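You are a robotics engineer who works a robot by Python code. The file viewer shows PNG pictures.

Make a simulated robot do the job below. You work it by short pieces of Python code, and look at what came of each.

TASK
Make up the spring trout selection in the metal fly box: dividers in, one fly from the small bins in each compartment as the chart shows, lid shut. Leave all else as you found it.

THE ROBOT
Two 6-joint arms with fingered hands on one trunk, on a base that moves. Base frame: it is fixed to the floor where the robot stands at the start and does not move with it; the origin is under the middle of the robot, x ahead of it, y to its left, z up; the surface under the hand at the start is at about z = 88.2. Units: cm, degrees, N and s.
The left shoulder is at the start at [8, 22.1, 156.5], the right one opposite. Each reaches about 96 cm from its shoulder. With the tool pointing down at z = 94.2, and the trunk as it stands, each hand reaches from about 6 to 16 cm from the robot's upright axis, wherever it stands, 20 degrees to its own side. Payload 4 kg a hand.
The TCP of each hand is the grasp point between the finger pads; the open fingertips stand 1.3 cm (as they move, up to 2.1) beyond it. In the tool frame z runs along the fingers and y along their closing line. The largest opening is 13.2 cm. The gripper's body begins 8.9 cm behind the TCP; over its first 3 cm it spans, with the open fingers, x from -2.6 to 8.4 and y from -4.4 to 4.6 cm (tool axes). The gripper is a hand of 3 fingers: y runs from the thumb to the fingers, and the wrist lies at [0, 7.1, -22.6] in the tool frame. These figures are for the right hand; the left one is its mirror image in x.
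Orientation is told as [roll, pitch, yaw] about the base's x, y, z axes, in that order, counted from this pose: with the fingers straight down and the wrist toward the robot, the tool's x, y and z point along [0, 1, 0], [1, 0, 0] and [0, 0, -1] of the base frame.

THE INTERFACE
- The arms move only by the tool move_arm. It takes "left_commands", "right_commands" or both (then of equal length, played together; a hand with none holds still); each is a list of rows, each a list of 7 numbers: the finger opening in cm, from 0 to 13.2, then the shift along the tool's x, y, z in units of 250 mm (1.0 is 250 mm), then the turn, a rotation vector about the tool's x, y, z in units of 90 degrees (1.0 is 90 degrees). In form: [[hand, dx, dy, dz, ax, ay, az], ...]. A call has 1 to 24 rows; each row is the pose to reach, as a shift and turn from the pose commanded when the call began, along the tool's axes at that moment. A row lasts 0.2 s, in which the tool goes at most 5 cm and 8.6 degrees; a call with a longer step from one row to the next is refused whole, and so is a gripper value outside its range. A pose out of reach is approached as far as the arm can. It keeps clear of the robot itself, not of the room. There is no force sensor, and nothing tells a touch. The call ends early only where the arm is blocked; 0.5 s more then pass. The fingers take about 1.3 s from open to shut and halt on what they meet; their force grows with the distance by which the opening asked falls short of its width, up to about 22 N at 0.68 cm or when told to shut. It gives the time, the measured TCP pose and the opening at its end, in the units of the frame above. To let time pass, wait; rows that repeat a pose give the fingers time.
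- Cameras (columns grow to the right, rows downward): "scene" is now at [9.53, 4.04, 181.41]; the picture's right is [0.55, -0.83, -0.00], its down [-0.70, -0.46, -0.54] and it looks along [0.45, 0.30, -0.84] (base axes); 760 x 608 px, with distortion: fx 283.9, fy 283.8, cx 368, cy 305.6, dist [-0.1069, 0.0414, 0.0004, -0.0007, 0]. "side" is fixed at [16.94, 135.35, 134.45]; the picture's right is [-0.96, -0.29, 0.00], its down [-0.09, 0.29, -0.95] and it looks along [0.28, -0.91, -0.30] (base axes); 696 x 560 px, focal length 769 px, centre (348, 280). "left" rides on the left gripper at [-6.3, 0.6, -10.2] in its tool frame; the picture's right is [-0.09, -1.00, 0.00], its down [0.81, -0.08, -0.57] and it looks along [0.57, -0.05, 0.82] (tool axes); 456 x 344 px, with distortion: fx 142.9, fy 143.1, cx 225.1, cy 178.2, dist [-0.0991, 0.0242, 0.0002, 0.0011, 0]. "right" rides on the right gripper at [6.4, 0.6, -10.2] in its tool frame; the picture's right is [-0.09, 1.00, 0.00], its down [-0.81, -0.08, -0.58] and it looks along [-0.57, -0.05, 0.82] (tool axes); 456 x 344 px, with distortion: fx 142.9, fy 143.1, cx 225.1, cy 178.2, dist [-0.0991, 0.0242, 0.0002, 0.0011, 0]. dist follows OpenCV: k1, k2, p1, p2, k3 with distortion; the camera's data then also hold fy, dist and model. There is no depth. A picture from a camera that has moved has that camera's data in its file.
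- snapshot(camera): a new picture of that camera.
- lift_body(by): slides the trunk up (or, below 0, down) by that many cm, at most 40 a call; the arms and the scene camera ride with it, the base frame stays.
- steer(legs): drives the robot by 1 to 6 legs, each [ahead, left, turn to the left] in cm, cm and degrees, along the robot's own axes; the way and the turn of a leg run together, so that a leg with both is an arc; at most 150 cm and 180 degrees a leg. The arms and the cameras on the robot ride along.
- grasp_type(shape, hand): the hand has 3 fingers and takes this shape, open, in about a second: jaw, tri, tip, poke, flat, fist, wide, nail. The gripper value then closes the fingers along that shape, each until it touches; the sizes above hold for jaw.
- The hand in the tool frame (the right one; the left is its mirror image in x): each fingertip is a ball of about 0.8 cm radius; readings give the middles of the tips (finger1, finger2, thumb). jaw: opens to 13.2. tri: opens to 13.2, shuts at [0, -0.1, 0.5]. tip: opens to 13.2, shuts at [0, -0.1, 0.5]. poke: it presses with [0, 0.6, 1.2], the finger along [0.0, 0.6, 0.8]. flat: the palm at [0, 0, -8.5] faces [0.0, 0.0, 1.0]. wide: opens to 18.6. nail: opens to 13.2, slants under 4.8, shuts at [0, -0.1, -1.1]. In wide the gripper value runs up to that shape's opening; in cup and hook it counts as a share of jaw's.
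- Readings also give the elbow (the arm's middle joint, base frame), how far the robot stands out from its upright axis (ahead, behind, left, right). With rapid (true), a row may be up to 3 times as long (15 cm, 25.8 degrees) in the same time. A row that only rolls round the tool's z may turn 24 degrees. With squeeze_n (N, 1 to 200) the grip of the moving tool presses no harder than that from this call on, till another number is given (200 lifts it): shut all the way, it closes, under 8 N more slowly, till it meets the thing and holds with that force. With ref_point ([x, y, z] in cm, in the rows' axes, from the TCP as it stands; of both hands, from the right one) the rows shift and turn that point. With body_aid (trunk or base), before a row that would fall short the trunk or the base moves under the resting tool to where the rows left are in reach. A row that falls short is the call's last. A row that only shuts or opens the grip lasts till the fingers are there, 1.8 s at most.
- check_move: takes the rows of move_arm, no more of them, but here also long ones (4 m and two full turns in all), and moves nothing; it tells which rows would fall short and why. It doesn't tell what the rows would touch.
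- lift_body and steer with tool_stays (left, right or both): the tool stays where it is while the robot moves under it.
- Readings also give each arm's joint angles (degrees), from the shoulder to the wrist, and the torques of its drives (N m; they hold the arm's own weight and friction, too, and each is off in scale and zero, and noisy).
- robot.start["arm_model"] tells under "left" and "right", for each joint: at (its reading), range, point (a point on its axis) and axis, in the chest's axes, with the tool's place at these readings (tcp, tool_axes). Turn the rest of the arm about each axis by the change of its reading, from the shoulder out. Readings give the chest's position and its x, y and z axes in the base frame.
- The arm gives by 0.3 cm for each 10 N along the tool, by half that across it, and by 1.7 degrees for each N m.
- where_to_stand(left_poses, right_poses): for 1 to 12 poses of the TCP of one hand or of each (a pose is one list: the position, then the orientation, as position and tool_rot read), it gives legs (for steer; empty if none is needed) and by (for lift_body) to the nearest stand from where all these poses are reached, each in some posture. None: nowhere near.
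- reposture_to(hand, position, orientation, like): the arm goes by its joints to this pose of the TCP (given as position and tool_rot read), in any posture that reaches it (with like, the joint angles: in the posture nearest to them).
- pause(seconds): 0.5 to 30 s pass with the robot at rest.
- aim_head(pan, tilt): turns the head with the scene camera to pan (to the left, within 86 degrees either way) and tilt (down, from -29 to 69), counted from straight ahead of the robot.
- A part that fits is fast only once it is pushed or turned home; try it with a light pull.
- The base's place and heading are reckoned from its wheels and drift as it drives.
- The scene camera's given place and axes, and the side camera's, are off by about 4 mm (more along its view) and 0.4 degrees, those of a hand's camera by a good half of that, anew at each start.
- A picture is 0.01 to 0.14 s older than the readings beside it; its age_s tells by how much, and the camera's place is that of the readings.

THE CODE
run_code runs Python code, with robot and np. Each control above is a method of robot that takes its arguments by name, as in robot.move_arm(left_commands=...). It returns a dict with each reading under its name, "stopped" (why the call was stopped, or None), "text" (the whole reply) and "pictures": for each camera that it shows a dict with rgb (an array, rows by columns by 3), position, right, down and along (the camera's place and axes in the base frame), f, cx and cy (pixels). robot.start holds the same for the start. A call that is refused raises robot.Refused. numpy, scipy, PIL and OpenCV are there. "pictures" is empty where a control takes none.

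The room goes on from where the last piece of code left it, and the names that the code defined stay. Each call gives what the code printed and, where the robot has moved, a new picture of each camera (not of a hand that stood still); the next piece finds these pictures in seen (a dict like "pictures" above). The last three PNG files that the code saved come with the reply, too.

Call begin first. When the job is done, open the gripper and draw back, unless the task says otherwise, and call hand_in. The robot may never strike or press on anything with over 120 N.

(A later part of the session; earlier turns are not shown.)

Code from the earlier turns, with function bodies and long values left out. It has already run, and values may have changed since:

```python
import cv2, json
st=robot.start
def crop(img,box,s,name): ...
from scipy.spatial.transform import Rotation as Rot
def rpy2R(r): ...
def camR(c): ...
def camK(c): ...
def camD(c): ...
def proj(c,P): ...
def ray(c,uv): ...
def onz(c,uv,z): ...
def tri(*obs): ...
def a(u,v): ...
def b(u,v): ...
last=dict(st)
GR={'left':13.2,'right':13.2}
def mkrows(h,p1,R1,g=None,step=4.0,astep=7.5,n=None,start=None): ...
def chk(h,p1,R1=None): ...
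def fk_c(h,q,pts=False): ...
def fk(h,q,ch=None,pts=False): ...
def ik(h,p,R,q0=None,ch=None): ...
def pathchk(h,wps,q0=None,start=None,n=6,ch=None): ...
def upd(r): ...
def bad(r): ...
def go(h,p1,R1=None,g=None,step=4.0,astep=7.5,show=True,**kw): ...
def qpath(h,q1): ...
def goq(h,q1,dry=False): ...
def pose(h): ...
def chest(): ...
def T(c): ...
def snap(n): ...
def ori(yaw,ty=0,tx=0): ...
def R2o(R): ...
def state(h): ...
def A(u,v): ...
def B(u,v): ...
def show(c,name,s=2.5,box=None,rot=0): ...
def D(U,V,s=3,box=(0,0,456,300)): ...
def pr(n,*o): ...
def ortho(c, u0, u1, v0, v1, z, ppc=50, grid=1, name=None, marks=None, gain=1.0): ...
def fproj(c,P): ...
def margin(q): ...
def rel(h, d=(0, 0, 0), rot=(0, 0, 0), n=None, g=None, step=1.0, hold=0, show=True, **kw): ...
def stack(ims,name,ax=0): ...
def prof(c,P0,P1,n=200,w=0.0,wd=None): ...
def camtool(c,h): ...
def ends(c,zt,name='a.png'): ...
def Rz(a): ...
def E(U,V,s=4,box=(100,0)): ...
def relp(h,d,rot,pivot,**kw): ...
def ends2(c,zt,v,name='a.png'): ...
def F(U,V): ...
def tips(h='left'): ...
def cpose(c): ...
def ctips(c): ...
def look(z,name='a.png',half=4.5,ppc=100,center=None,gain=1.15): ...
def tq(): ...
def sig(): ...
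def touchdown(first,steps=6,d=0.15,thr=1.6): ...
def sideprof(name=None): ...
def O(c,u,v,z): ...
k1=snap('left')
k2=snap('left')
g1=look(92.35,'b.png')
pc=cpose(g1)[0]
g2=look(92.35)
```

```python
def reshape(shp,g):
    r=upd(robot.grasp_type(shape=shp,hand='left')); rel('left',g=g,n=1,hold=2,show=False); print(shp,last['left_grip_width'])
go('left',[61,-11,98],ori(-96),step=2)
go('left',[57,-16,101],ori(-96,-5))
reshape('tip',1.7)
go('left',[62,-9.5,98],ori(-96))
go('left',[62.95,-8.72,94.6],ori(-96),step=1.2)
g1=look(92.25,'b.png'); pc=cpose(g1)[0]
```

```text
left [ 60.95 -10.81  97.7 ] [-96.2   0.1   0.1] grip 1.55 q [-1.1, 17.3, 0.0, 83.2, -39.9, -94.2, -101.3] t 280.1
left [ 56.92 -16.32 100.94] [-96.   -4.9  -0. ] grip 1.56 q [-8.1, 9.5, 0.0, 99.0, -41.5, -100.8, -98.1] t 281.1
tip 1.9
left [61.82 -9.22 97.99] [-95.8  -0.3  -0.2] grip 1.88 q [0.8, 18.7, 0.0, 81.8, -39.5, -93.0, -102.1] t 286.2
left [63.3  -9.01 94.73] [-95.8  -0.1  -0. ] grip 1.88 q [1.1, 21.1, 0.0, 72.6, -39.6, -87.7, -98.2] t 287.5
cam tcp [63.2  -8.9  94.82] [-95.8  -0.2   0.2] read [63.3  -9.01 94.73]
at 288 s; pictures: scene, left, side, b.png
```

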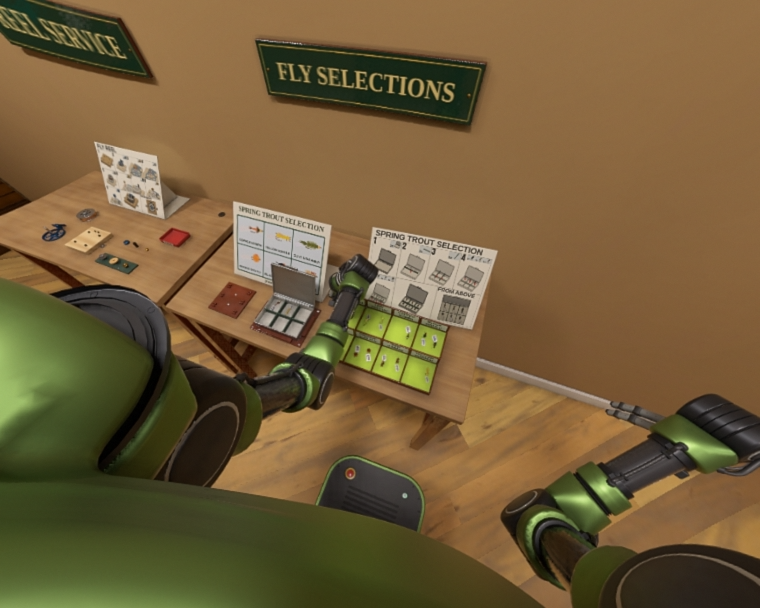

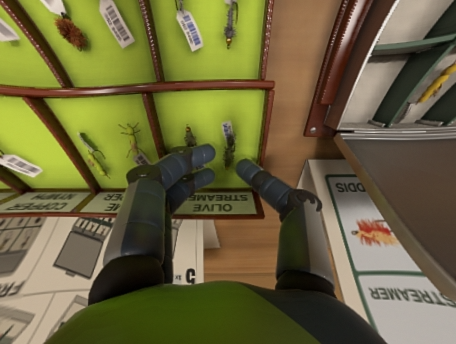

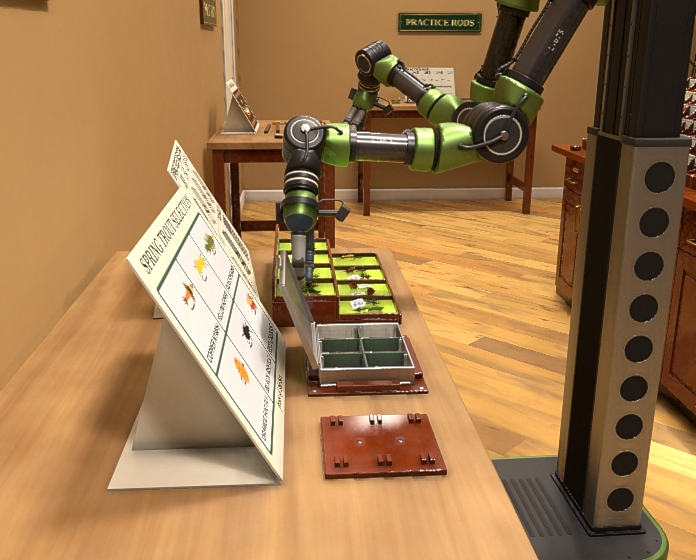

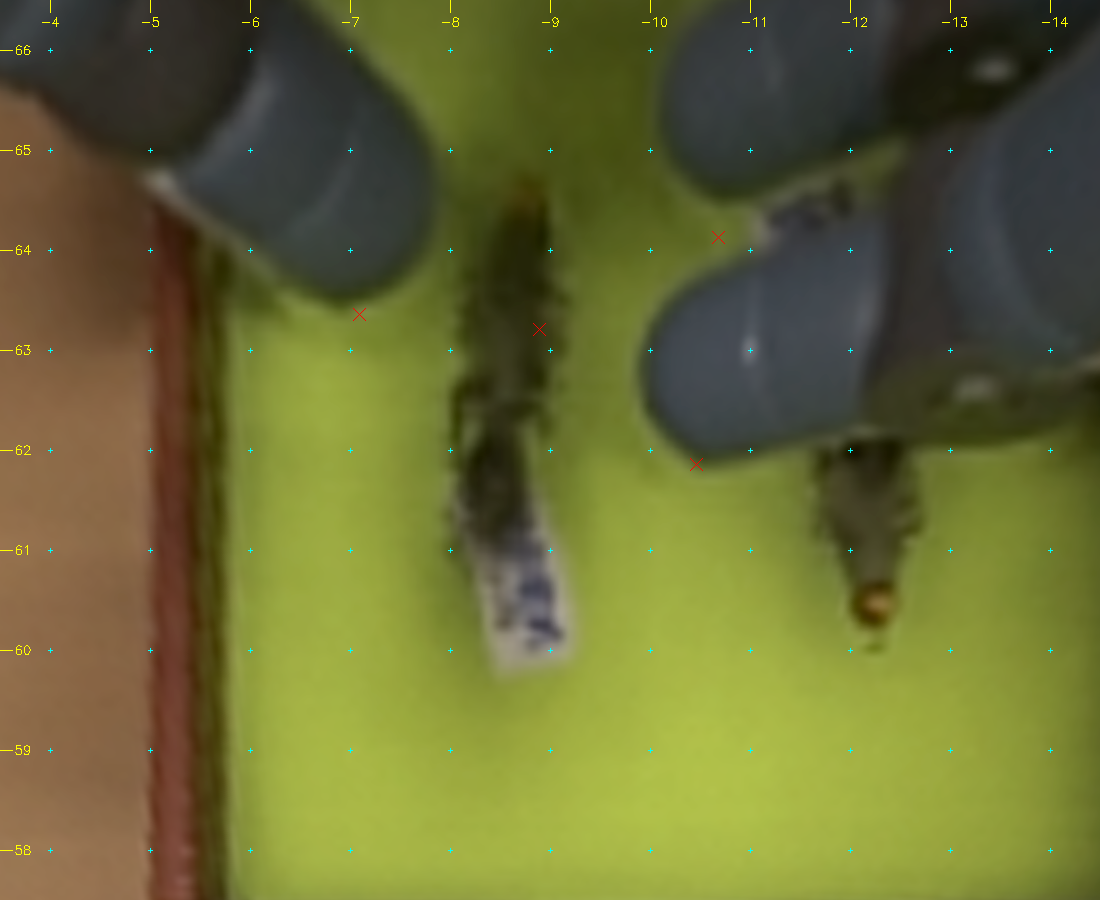

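```python
rel('left',(62.75-pc[0],-8.55-pc[1],-0.3),n=2)
print(touchdown(0.8,steps=8,thr=1.5))
rel('left',(0,0,0.08),n=1)
rel('left',g=0,n=1,hold=3,squeeze_n=3); print(last['left_fingertips'],sig())
g2=look(92.4,gain=1.5)
```

```text
left [62.81 -8.59 94.58] [-95.8  -0.2  -0. ] grip 1.88 q [1.6, 20.3, 0.0, 73.6, -39.5, -87.4, -98.6] t 288.3
base 23.22 [62.86 -8.46 93.69]
-0.35 [62.75 -8.48 93.56]
-0.88 [62.68 -8.47 93.44]
-0.27 [62.69 -8.46 93.28]
-0.68 [62.76 -8.43 93.12]
-2.18 [62.65 -8.48 93.07]
True
left [62.69 -8.56 93.1 ] [-95.8  -0.2   0.1] grip 1.61 q [1.6, 20.3, 0.0, 71.1, -39.6, -85.5, -97.1] t 293.2
left [62.65 -8.58 93.1 ] [-95.8  -0.2   0.1] grip 1.21 q [1.6, 20.3, 0.0, 71.1, -39.6, -85.5, -97.1] t 294.4
[[-1.11, 1.39, 0.47], [1.21, 1.18, 0.54], [-0.05, -1.38, 0.31]] 21.060000000000002
cam tcp [62.48 -8.55 93.15] [-95.8  -0.2   0.2] read [62.65 -8.58 93.1 ]
at 294 s; pictures: scene, left, side, a.png
```

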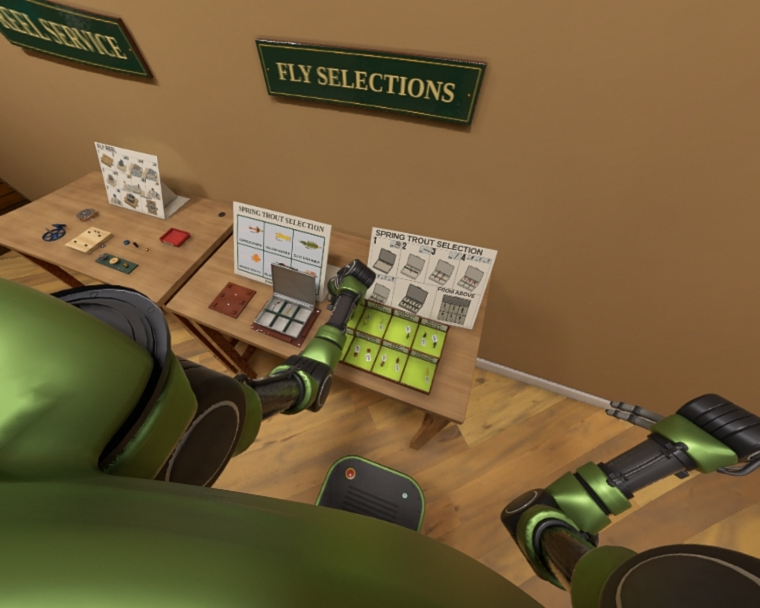

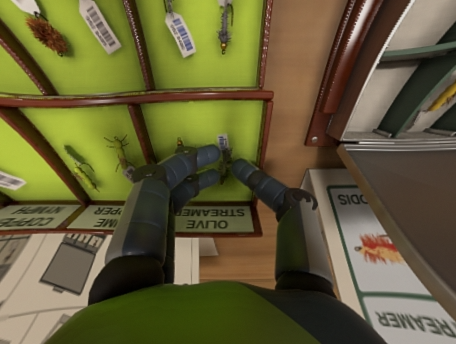

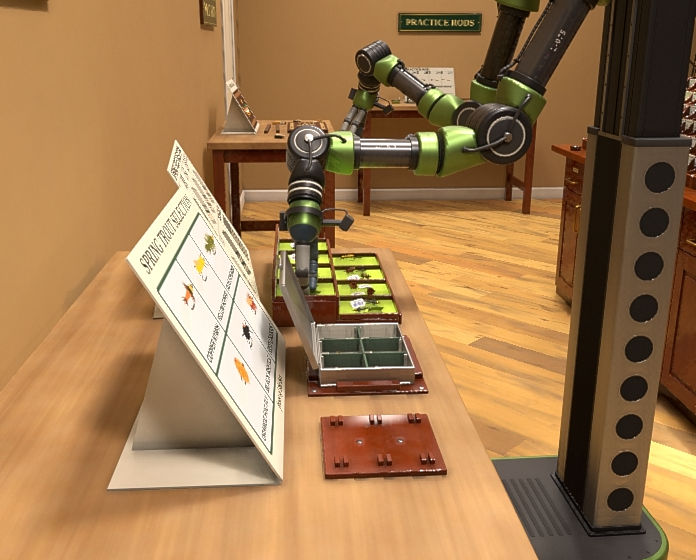

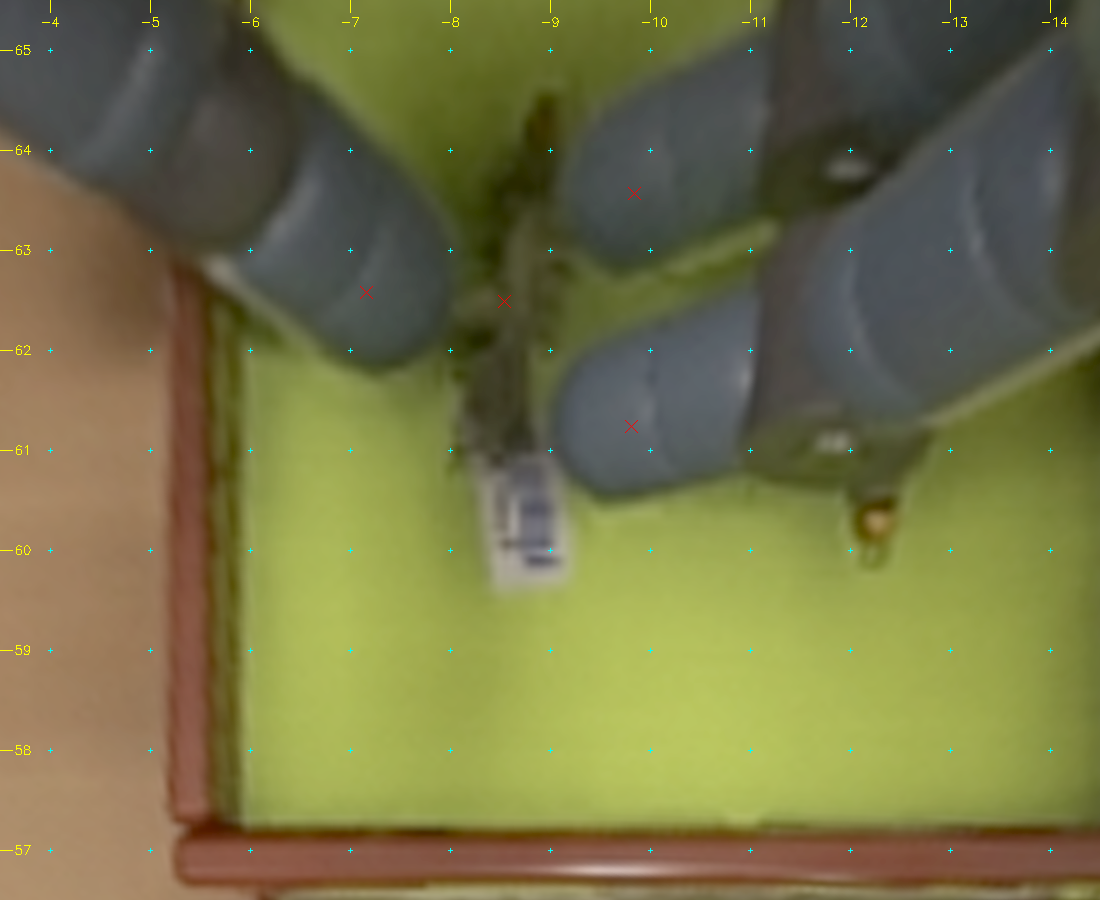

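```python
rel('left',(0,0,0.9),n=2,show=False); print(last['left_fingertips'],last['left_grip_width'])
rel('left',(0,0.6,0),n=1,show=False); a1=snap('left'); print(last['left_fingertips'],last['left_grip_width'],last['clock'])
upd(robot.pause(seconds=2)); a2=snap('left'); print(last['left_fingertips'],last['left_grip_width'],last['clock'])
stack([cv2.resize(c['rgb'][115:205,190:265],None,fx=6,fy=6,interpolation=cv2.INTER_CUBIC) for c in (g2,a1,a2)],'a.png',1)
```

```text
[[-1.11, 1.39, 0.47], [1.21, 1.18, 0.54], [-0.05, -1.38, 0.31]] 1.22
[[-1.11, 1.39, 0.47], [1.21, 1.18, 0.54], [-0.05, -1.38, 0.31]] 1.22 296.0
[[-1.11, 1.39, 0.47], [1.21, 1.18, 0.54], [-0.05, -1.38, 0.31]] 1.22 298.0
at 298 s; pictures: scene, left, side, a.png
```

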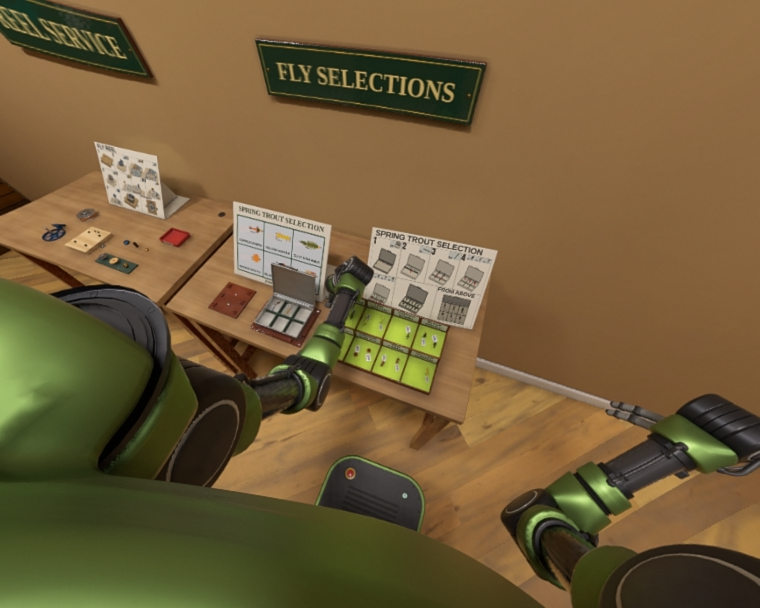

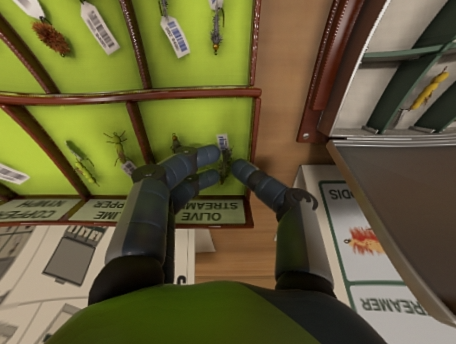

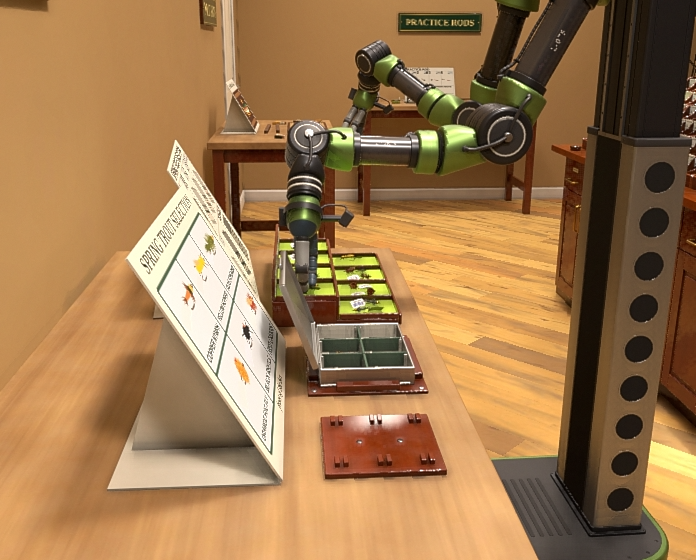

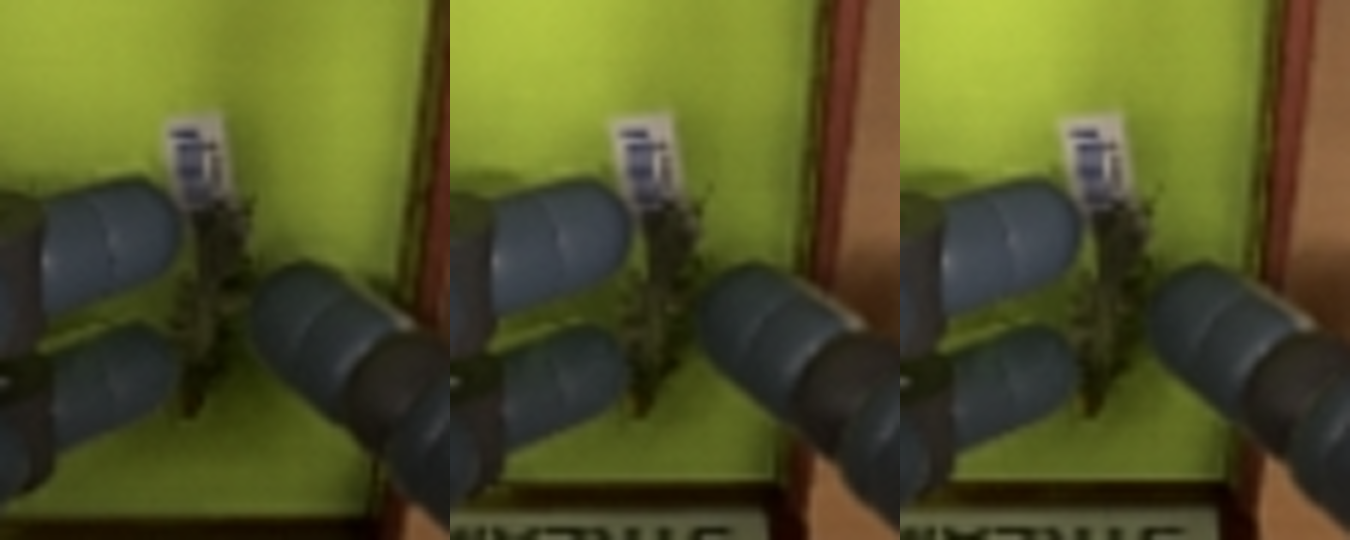

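```python
def via(h,wps,**kw):
    # wps: (position,R,rows)
    p0,Ra=pose(h); rows=[]; pa,Rb=p0,Ra
    for p1,R1,n in wps:
        p1=np.array(p1,float); rv=Rot.from_matrix(Rb.T@R1).as_rotvec()
        for i in range(1,n+1):
            p=pa+(p1-pa)*i/n; R=Rb@Rot.from_rotvec(rv*i/n).as_matrix()
            rows.append([float(GR[h])]+list(map(float,Ra.T@(p-p0)/25))+list(map(float,Rot.from_matrix(Ra.T@R).as_rotvec(degrees=True)/90)))
        pa,Rb=p1,R1
    r=upd(robot.move_arm(**{h+'_commands':rows},**kw)); state(h)
    if bad(r): raise RuntimeError('short')
    return r
R_=ori(-96)
r=via('left',[([61.5,-7.9,95.3],R_,2),([57.6,-5,95.3],R_,3),([57.6,4,94],R_,4),([58.1,6.0,92.0],R_,3)])
h1=T(r['pictures']['left']); s=T(r['pictures']['side']); print(cpose(h1)[0],last['left_grip_width'])
_=ortho(h1,53,62,1,12,89.8,80,1,'a.png',marks=list(ctips(h1))+[cpose(h1)[0]],gain=1.4); show(s,'b.png',8,(300,290,430,400))
```

```text
left [57.94  6.02 92.04] [-96.3   0.1   0.2] grip 1.22 q [18.9, 17.2, 0.0, 73.8, -37.1, -74.3, -111.2] t 301.0
Traceback (most recent call last):
  File "code80", line 16, in <module>
    h1=T(r['pictures']['left']); s=T(r['pictures']['side']); print(cpose(h1)[0],last['left_grip_width'])
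         ~~~~~~~~~~~~~^^^^^^^^
KeyError: 'left'
at 301 s; pictures: scene, left, side
```

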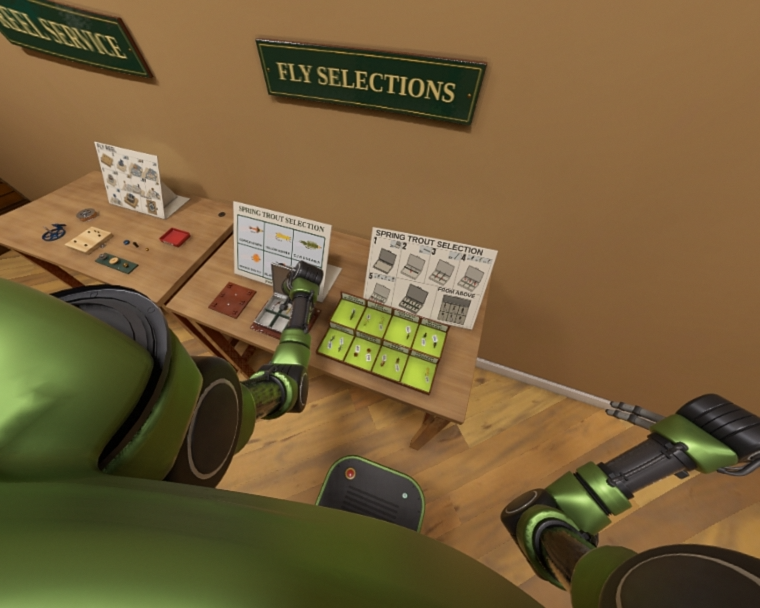

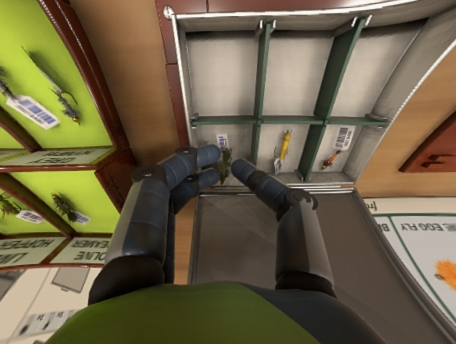

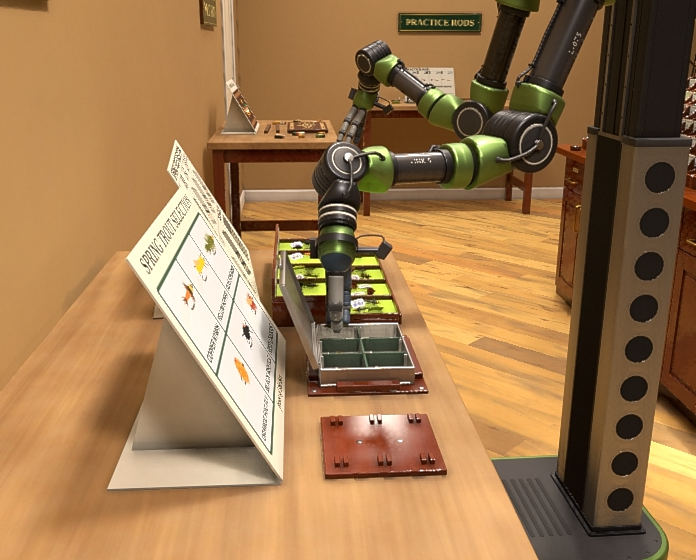

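```python
h1=T(seen['left']); s=T(seen['side']); print(cpose(h1)[0],last['left_grip_width'])
o1=ortho(h1,53,62,2,11,89.8,65,1,marks=list(ctips(h1))+[cpose(h1)[0]],gain=1.4);o2=ortho(h1,53,62,2,11,cpose(h1)[0][2]-0.9,65,1,gain=1.4); stack([o1,o2],'a.png',1); show(s,'b.png',8,(300,290,430,400))
```

```text
[57.89  6.07 92.08] 1.22
at 301 s; pictures: a.png, b.png
```

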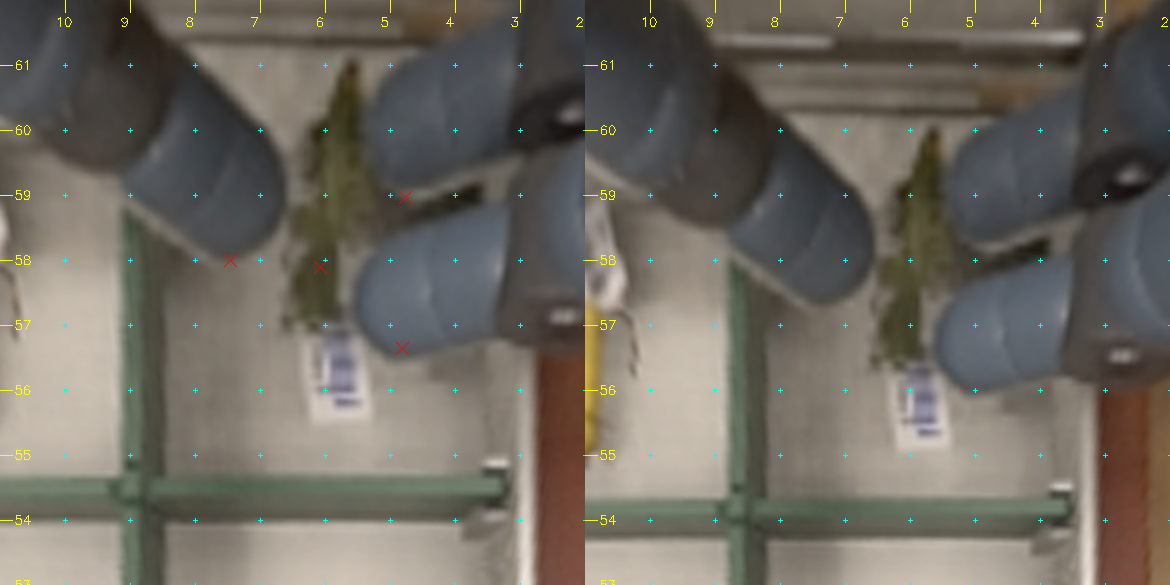

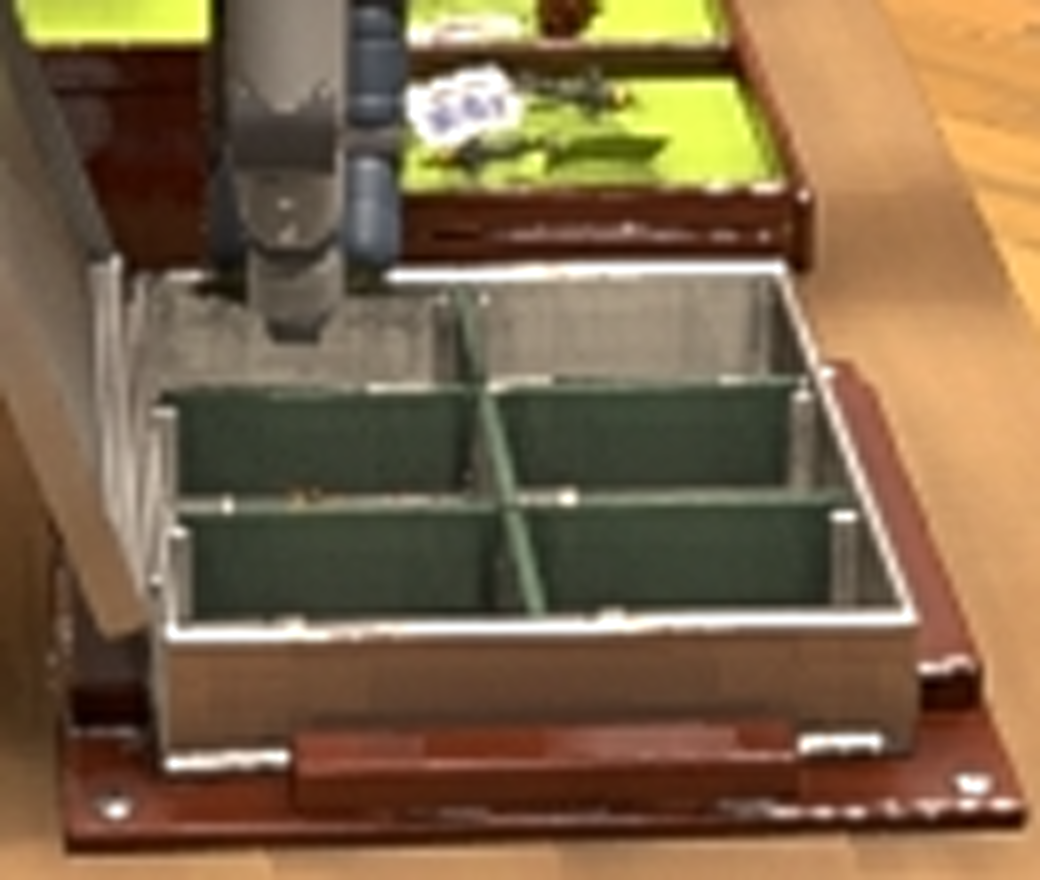

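```python
s0=sig()
rel('left',(0.15,0.0,-1.45),n=4,hold=1); print(sig()-s0,last['left_grip_width'])
rel('left',g=1.9,n=1,hold=3); print(sig()-s0)
rel('left',(-0.3,0,3),step=0.8)
rel('left',(0,0,0.5),g=4,n=2,hold=2)
h3=snap('left'); _=ortho(h3,47,62,1,22,88.3,60,1,'a.png',gain=1.3)
```

```text
left [58.05  5.95 90.69] [-96.3   0.1   0.3] grip 1.22 q [18.9, 17.8, 0.0, 70.5, -37.6, -72.2, -109.4] t 302.3
-0.41000000000000014 1.22
left [58.05  6.   90.7 ] [-96.3   0.1   0.2] grip 1.85 q [18.9, 17.9, 0.0, 70.5, -37.6, -72.2, -109.5] t 304.0
-1.9100000000000001
left [57.92  6.15 93.69] [-96.3   0.1   0.3] grip 1.89 q [19.0, 17.1, 0.0, 76.7, -36.7, -76.4, -113.0] t 305.4
left [57.88  5.98 94.06] [-96.3   0.1   0.3] grip 3.92 q [18.9, 16.9, 0.0, 77.7, -36.6, -77.2, -113.4] t 306.3
at 306 s; pictures: scene, left, side, a.png
```

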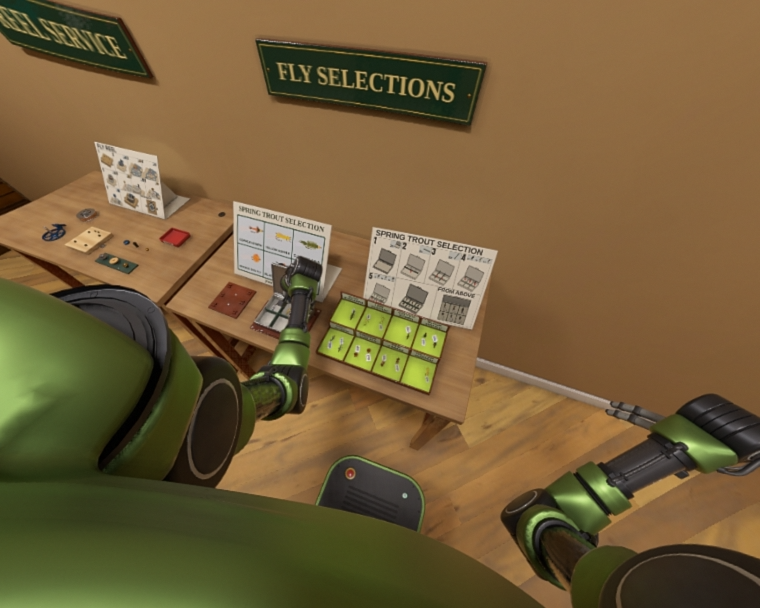

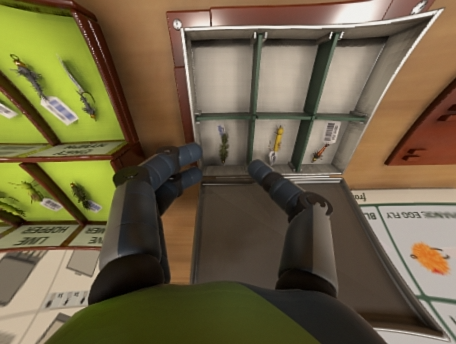

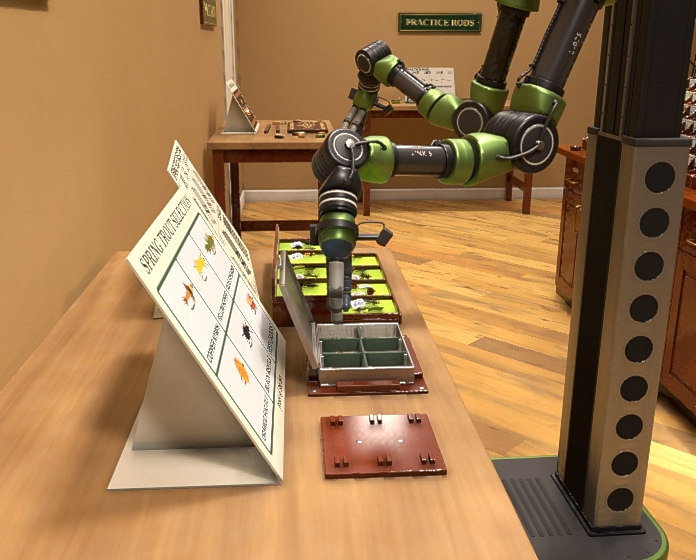

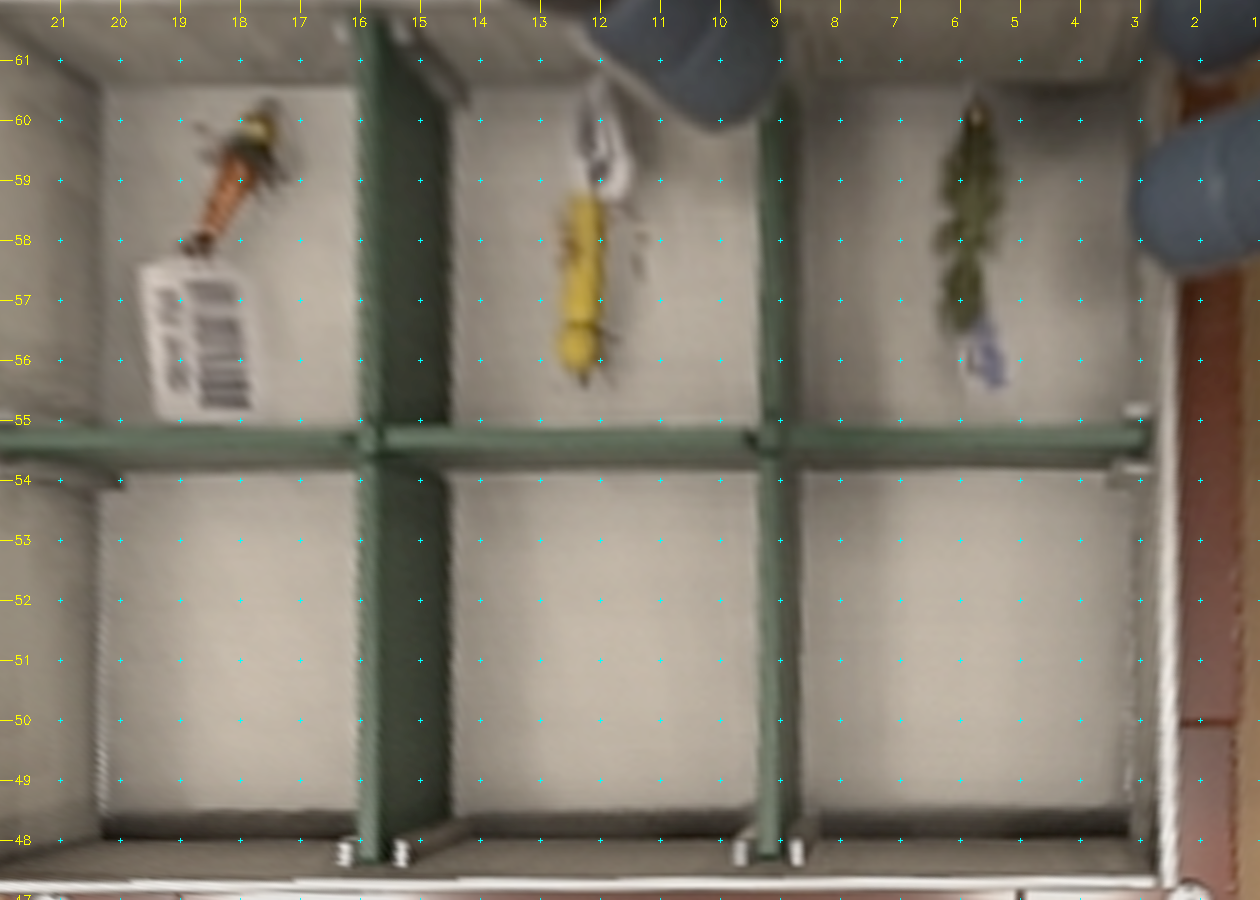

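```python
print(state('left'))
c=snap('scene'); show(c,'s.png',2,(200,100,700,500))
```

```text
left [57.88  5.98 94.06] [-96.3   0.1   0.3] grip 3.92 q [18.9, 16.9, 0.0, 77.7, -36.6, -77.2, -113.4] t 306.3
None
at 306 s; pictures: s.png
```

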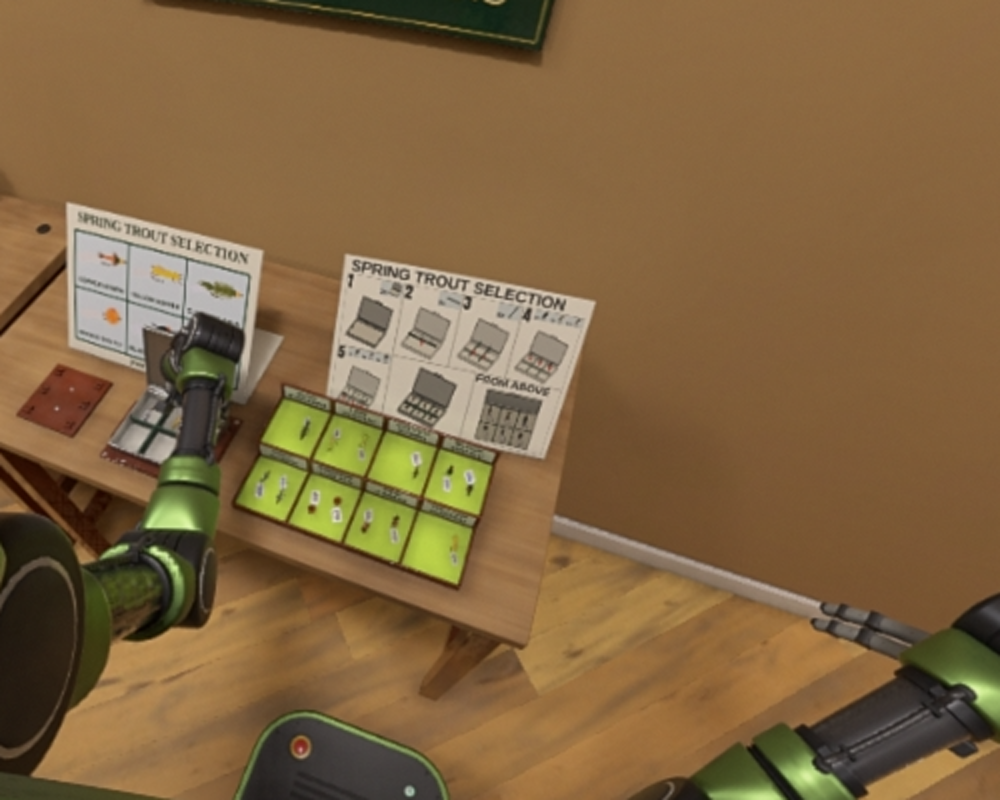

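```python
pathchk('left',[((55,6,101),ori(-90)),((51,-18.5,101),ori(-90,-4)),((50.5,-18.5,95),ori(-90)),((50.,-18.5,89.6),ori(-90))])
via('left',[((55,6,101),ori(-90),4),((51,-18.5,101),ori(-90,-4),7),((50.5,-18.5,95),ori(-90),4)])
c1=look(88.6,'a.png',half=6,ppc=70,center=(52,-20))
show(c1,'b.png',2.5)
```

```text
[ 55.   6. 101.] [-90.   0.  -0.] err 0.0 q [  20.   15.    0.   91.  -37.  -90. -116.] j5 range -90.0 -79.0
[ 51.  -18.5 101. ] [-90.  -4.  -0.] err 0.0 q [ -12.    4.    0.  106.  -43. -109.  -92.] j5 range -109.0 -93.0
[ 50.5 -18.5  95. ] [-90.   0.  -0.] err 0.0 q [ -12.    4.    0.   96.  -41. -105.  -88.] j5 range -109.0 -105.0
[ 50.  -18.5  89.6] [-90.   0.  -0.] err 0.0 q [-12.   3.   0.  88. -39. -98. -82.] j5 range -104.0 -98.0
left [ 50.51 -18.56  95.04] [-89.7   0.2  -0.1] grip 3.88 q [-12.0, 3.3, 0.0, 97.2, -40.6, -105.3, -88.0] t 309.9
cam tcp [ 50.41 -18.57  95.15] [-89.9   0.1   0. ] read [ 50.51 -18.56  95.04]
at 310 s; pictures: scene, left, side, a.png, b.png
```

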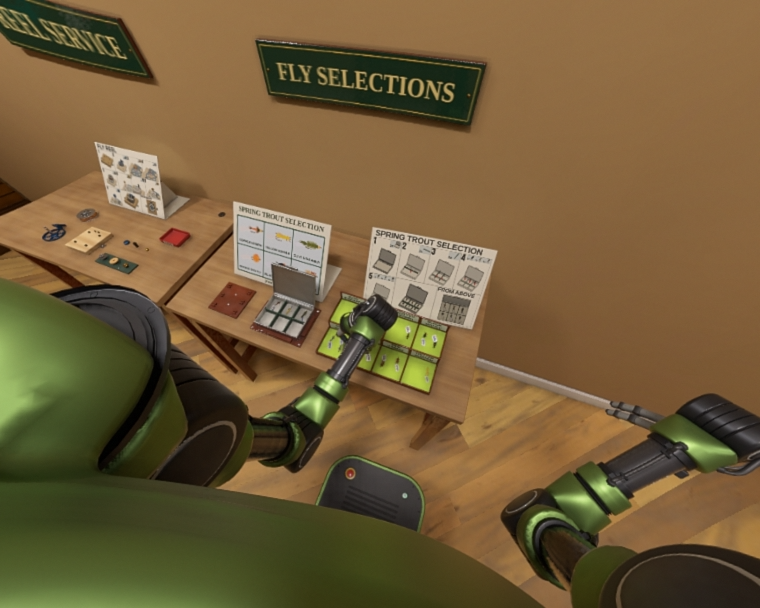

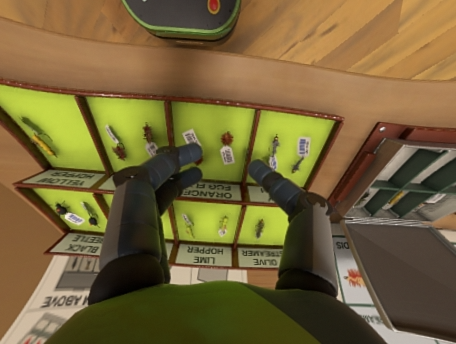

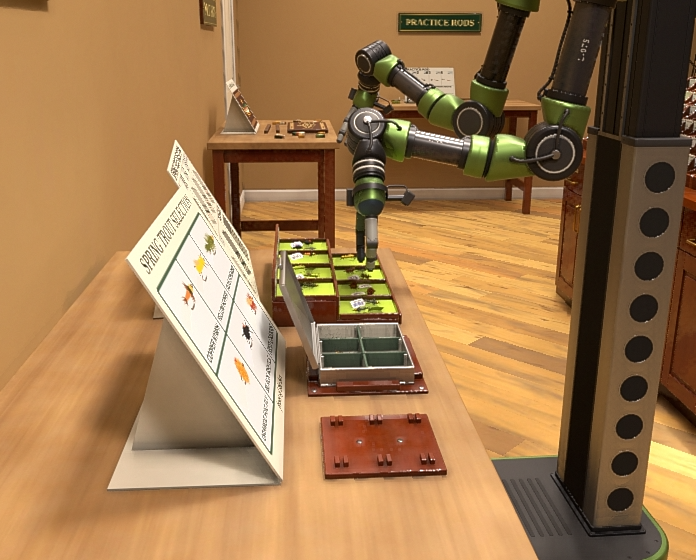

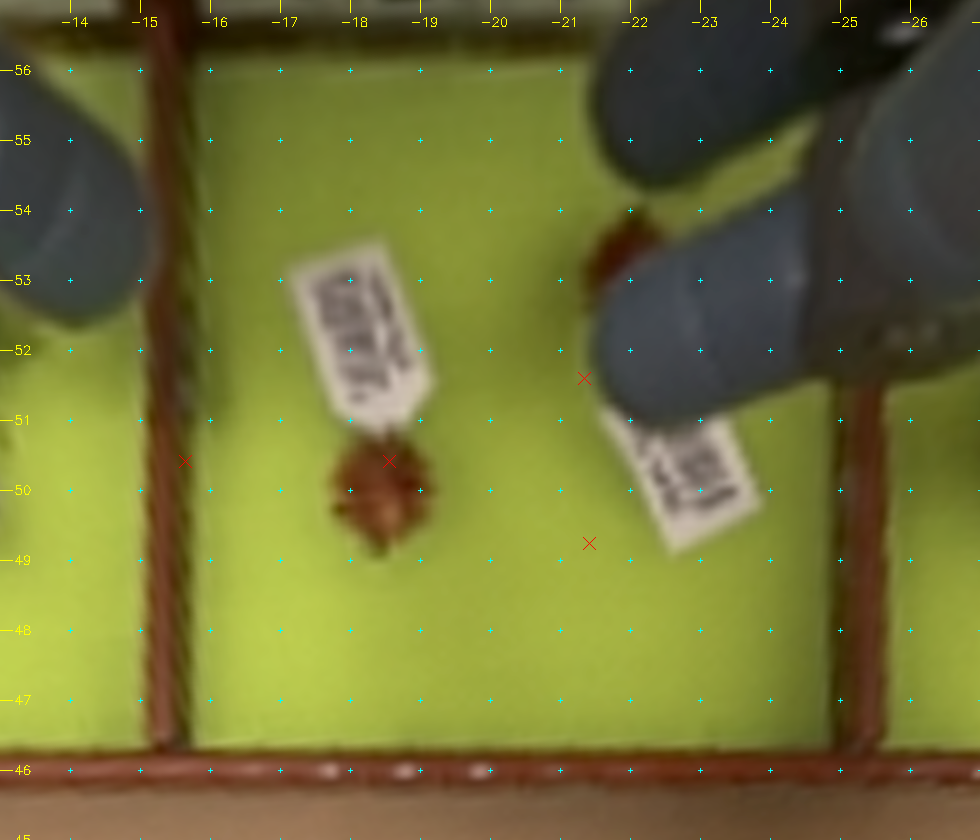

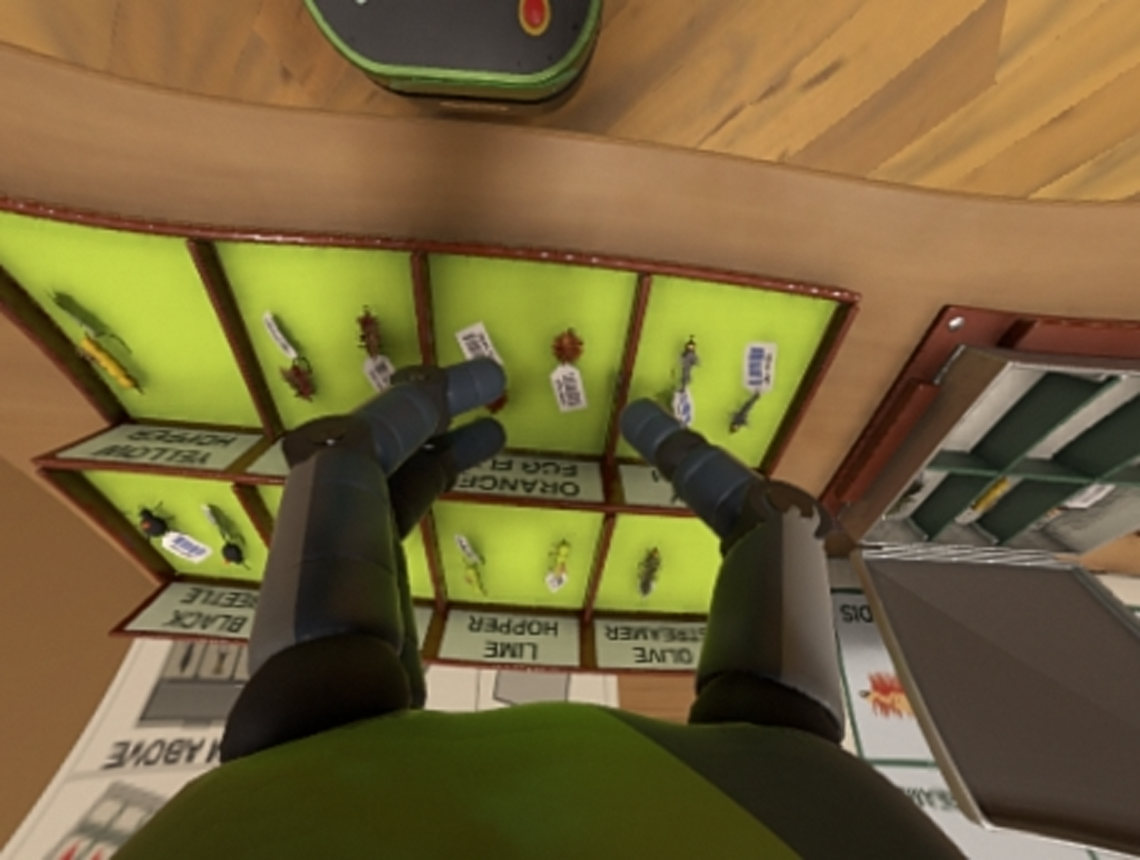

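```python
print(np.array(last['left_fingertips']))
pathchk('left',[((50,-18.45,91.5),ori(-108)),((50,-18.45,89.6),ori(-108)),((50,-18.45,97),ori(-108)),((49,0,97),ori(-105)),((50.4,17.6,97),ori(-105)),((50.4,17.6,90.6),ori(-105))])
go('left',(50,-18.45,91.6),ori(-108),g=2.6,step=1.0)
c2=look(88.7,'a.png',center=(51,-19))
print(np.array(last['left_fingertips']), ctips(c2))
```

```text
[[-1.17  2.85  0.52]
 [ 1.18  2.79  0.52]
 [ 0.01 -2.91  0.41]]
[ 50.   -18.45  91.5 ] [-108.    0.   -0.] err 0.0 q [-12.  -0.   0.  95. -40. -89. -98.] j5 range -102.0 -89.0
[ 50.   -18.45  89.6 ] [-108.    0.   -0.] err 0.0 q [-12.  -0.   0.  92. -40. -87. -96.] j5 range -89.0 -87.0
[ 50.   -18.45  97.  ] [-108.    0.   -0.] err 0.0 q [ -12.   -0.    0.  104.  -40.  -96. -104.] j5 range -96.0 -88.0
[49.  0. 97.] [-105.    0.   -0.] err 0.0 q [  16.    0.    0.  103.  -33.  -81. -123.] j5 range -94.0 -81.0
[50.4 17.6 97. ] [-105.    0.   -0.] err 0.0 q [  36.   15.    0.   85.  -25.  -68. -139.] j5 range -79.0 -68.0
[50.4 17.6 90.6] [-105.    0.   -0.] err 0.0 q [  36.   15.    0.   74.  -27.  -59. -134.] j5 range -67.0 -59.0
left [ 50.04 -18.34  91.66] [-108.     0.3    0.2] grip 2.61 q [-12.3, -1.0, 0.0, 96.1, -39.8, -89.8, -98.5] t 311.3
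cam tcp [ 49.81 -18.4   91.75] [-108.     0.1    0.3] read [ 50.04 -18.34  91.66]
[[-1.12  2.11  0.51]
 [ 1.18  2.05  0.5 ]
 [ 0.03 -2.27  0.38]] [[ 48.09 -20.06  91.24]
 [ 50.3  -20.72  91.24]
 [ 50.54 -16.25  91.38]]
at 311 s; pictures: scene, left, side, a.png
```

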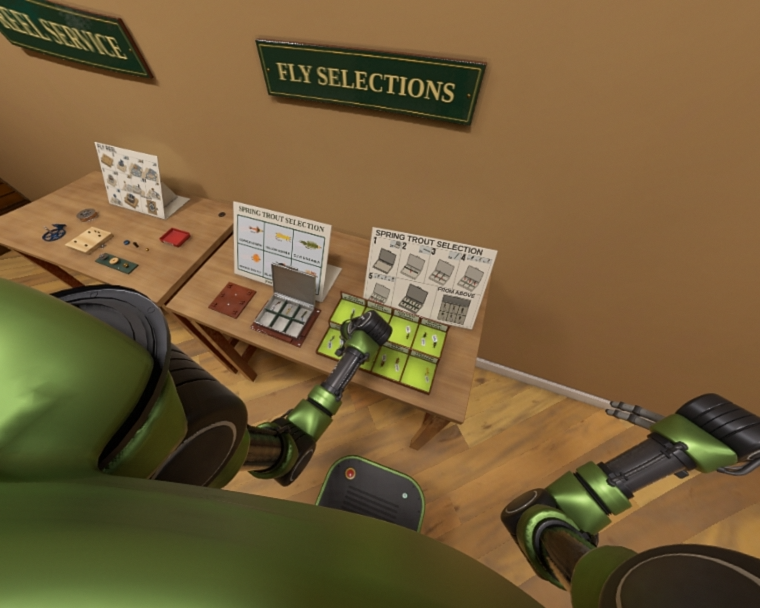

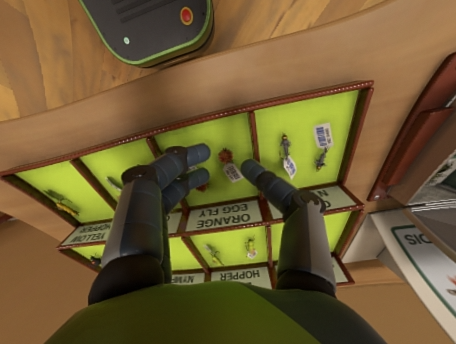

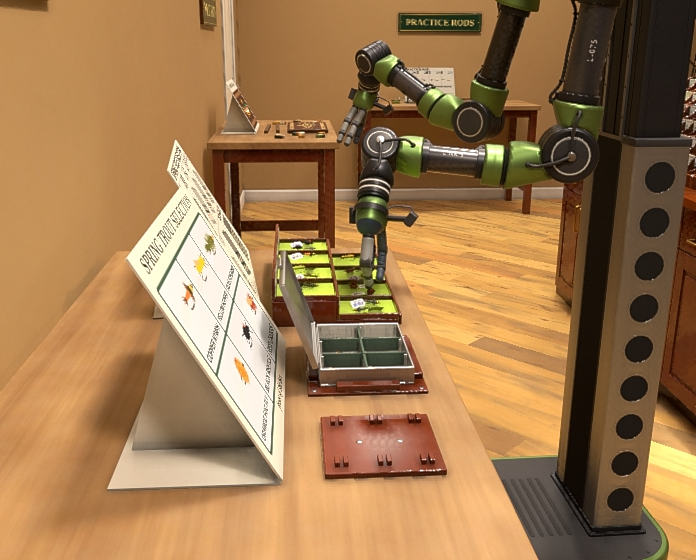

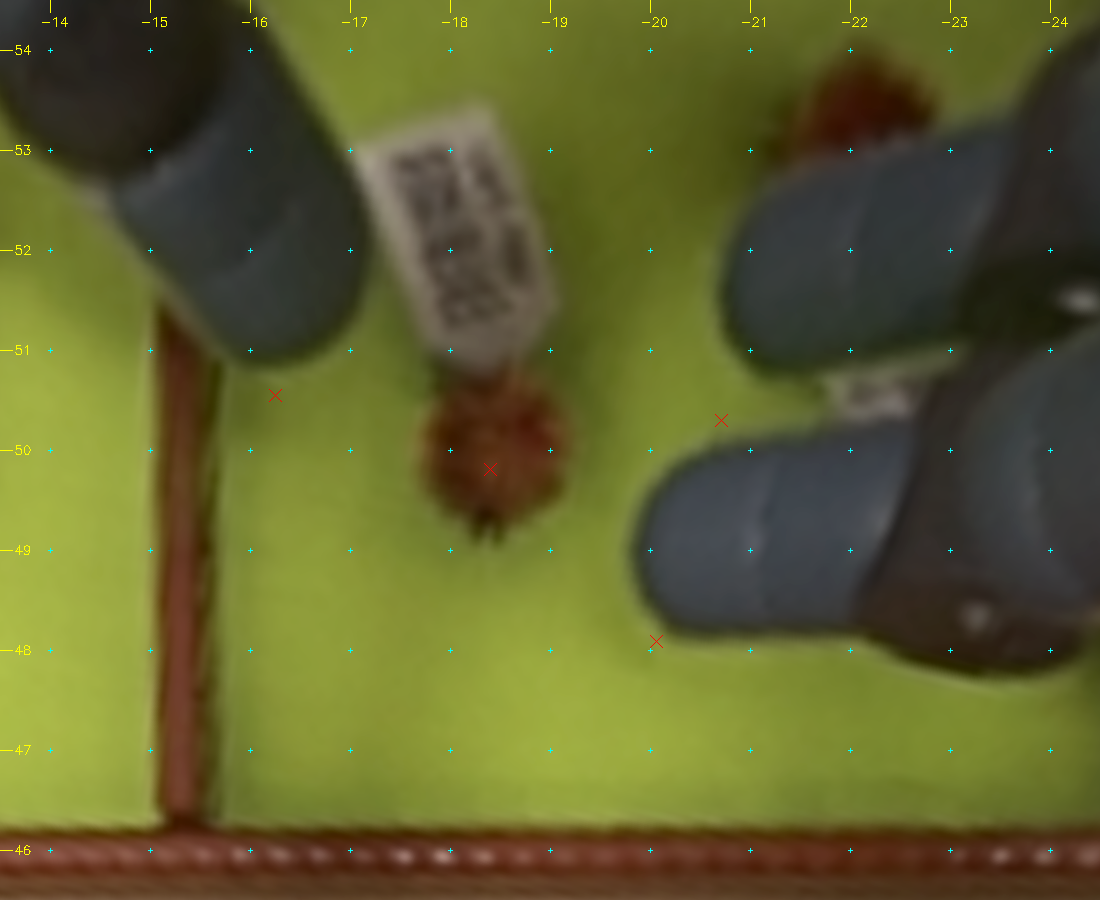

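```python
rel('left',(0.12,-0.08,-0.6),g=1.9,n=2,hold=1)
print(touchdown(1.1,steps=5))
c3=look(88.7,'a.png',center=(51,-19))
print(ctips(c3))
```

```text
left [ 50.05 -18.51  91.02] [-108.     0.2    0.2] grip 2.01 q [-12.3, -0.8, 0.0, 94.9, -39.8, -89.0, -97.7] t 312.5
base 15.01 [ 50.16 -18.41  89.96]
0.77 [ 50.12 -18.42  89.91]
-1.64 [ 50.08 -18.33  89.7 ]
True
cam tcp [ 50.02 -18.48  89.79] [-108.1    0.2    0.4] read [ 50.08 -18.33  89.7 ]
[[ 48.41 -19.72  89.29]
 [ 50.63 -20.43  89.35]
 [ 50.66 -16.68  89.42]]
at 315 s; pictures: scene, left, side, a.png
```

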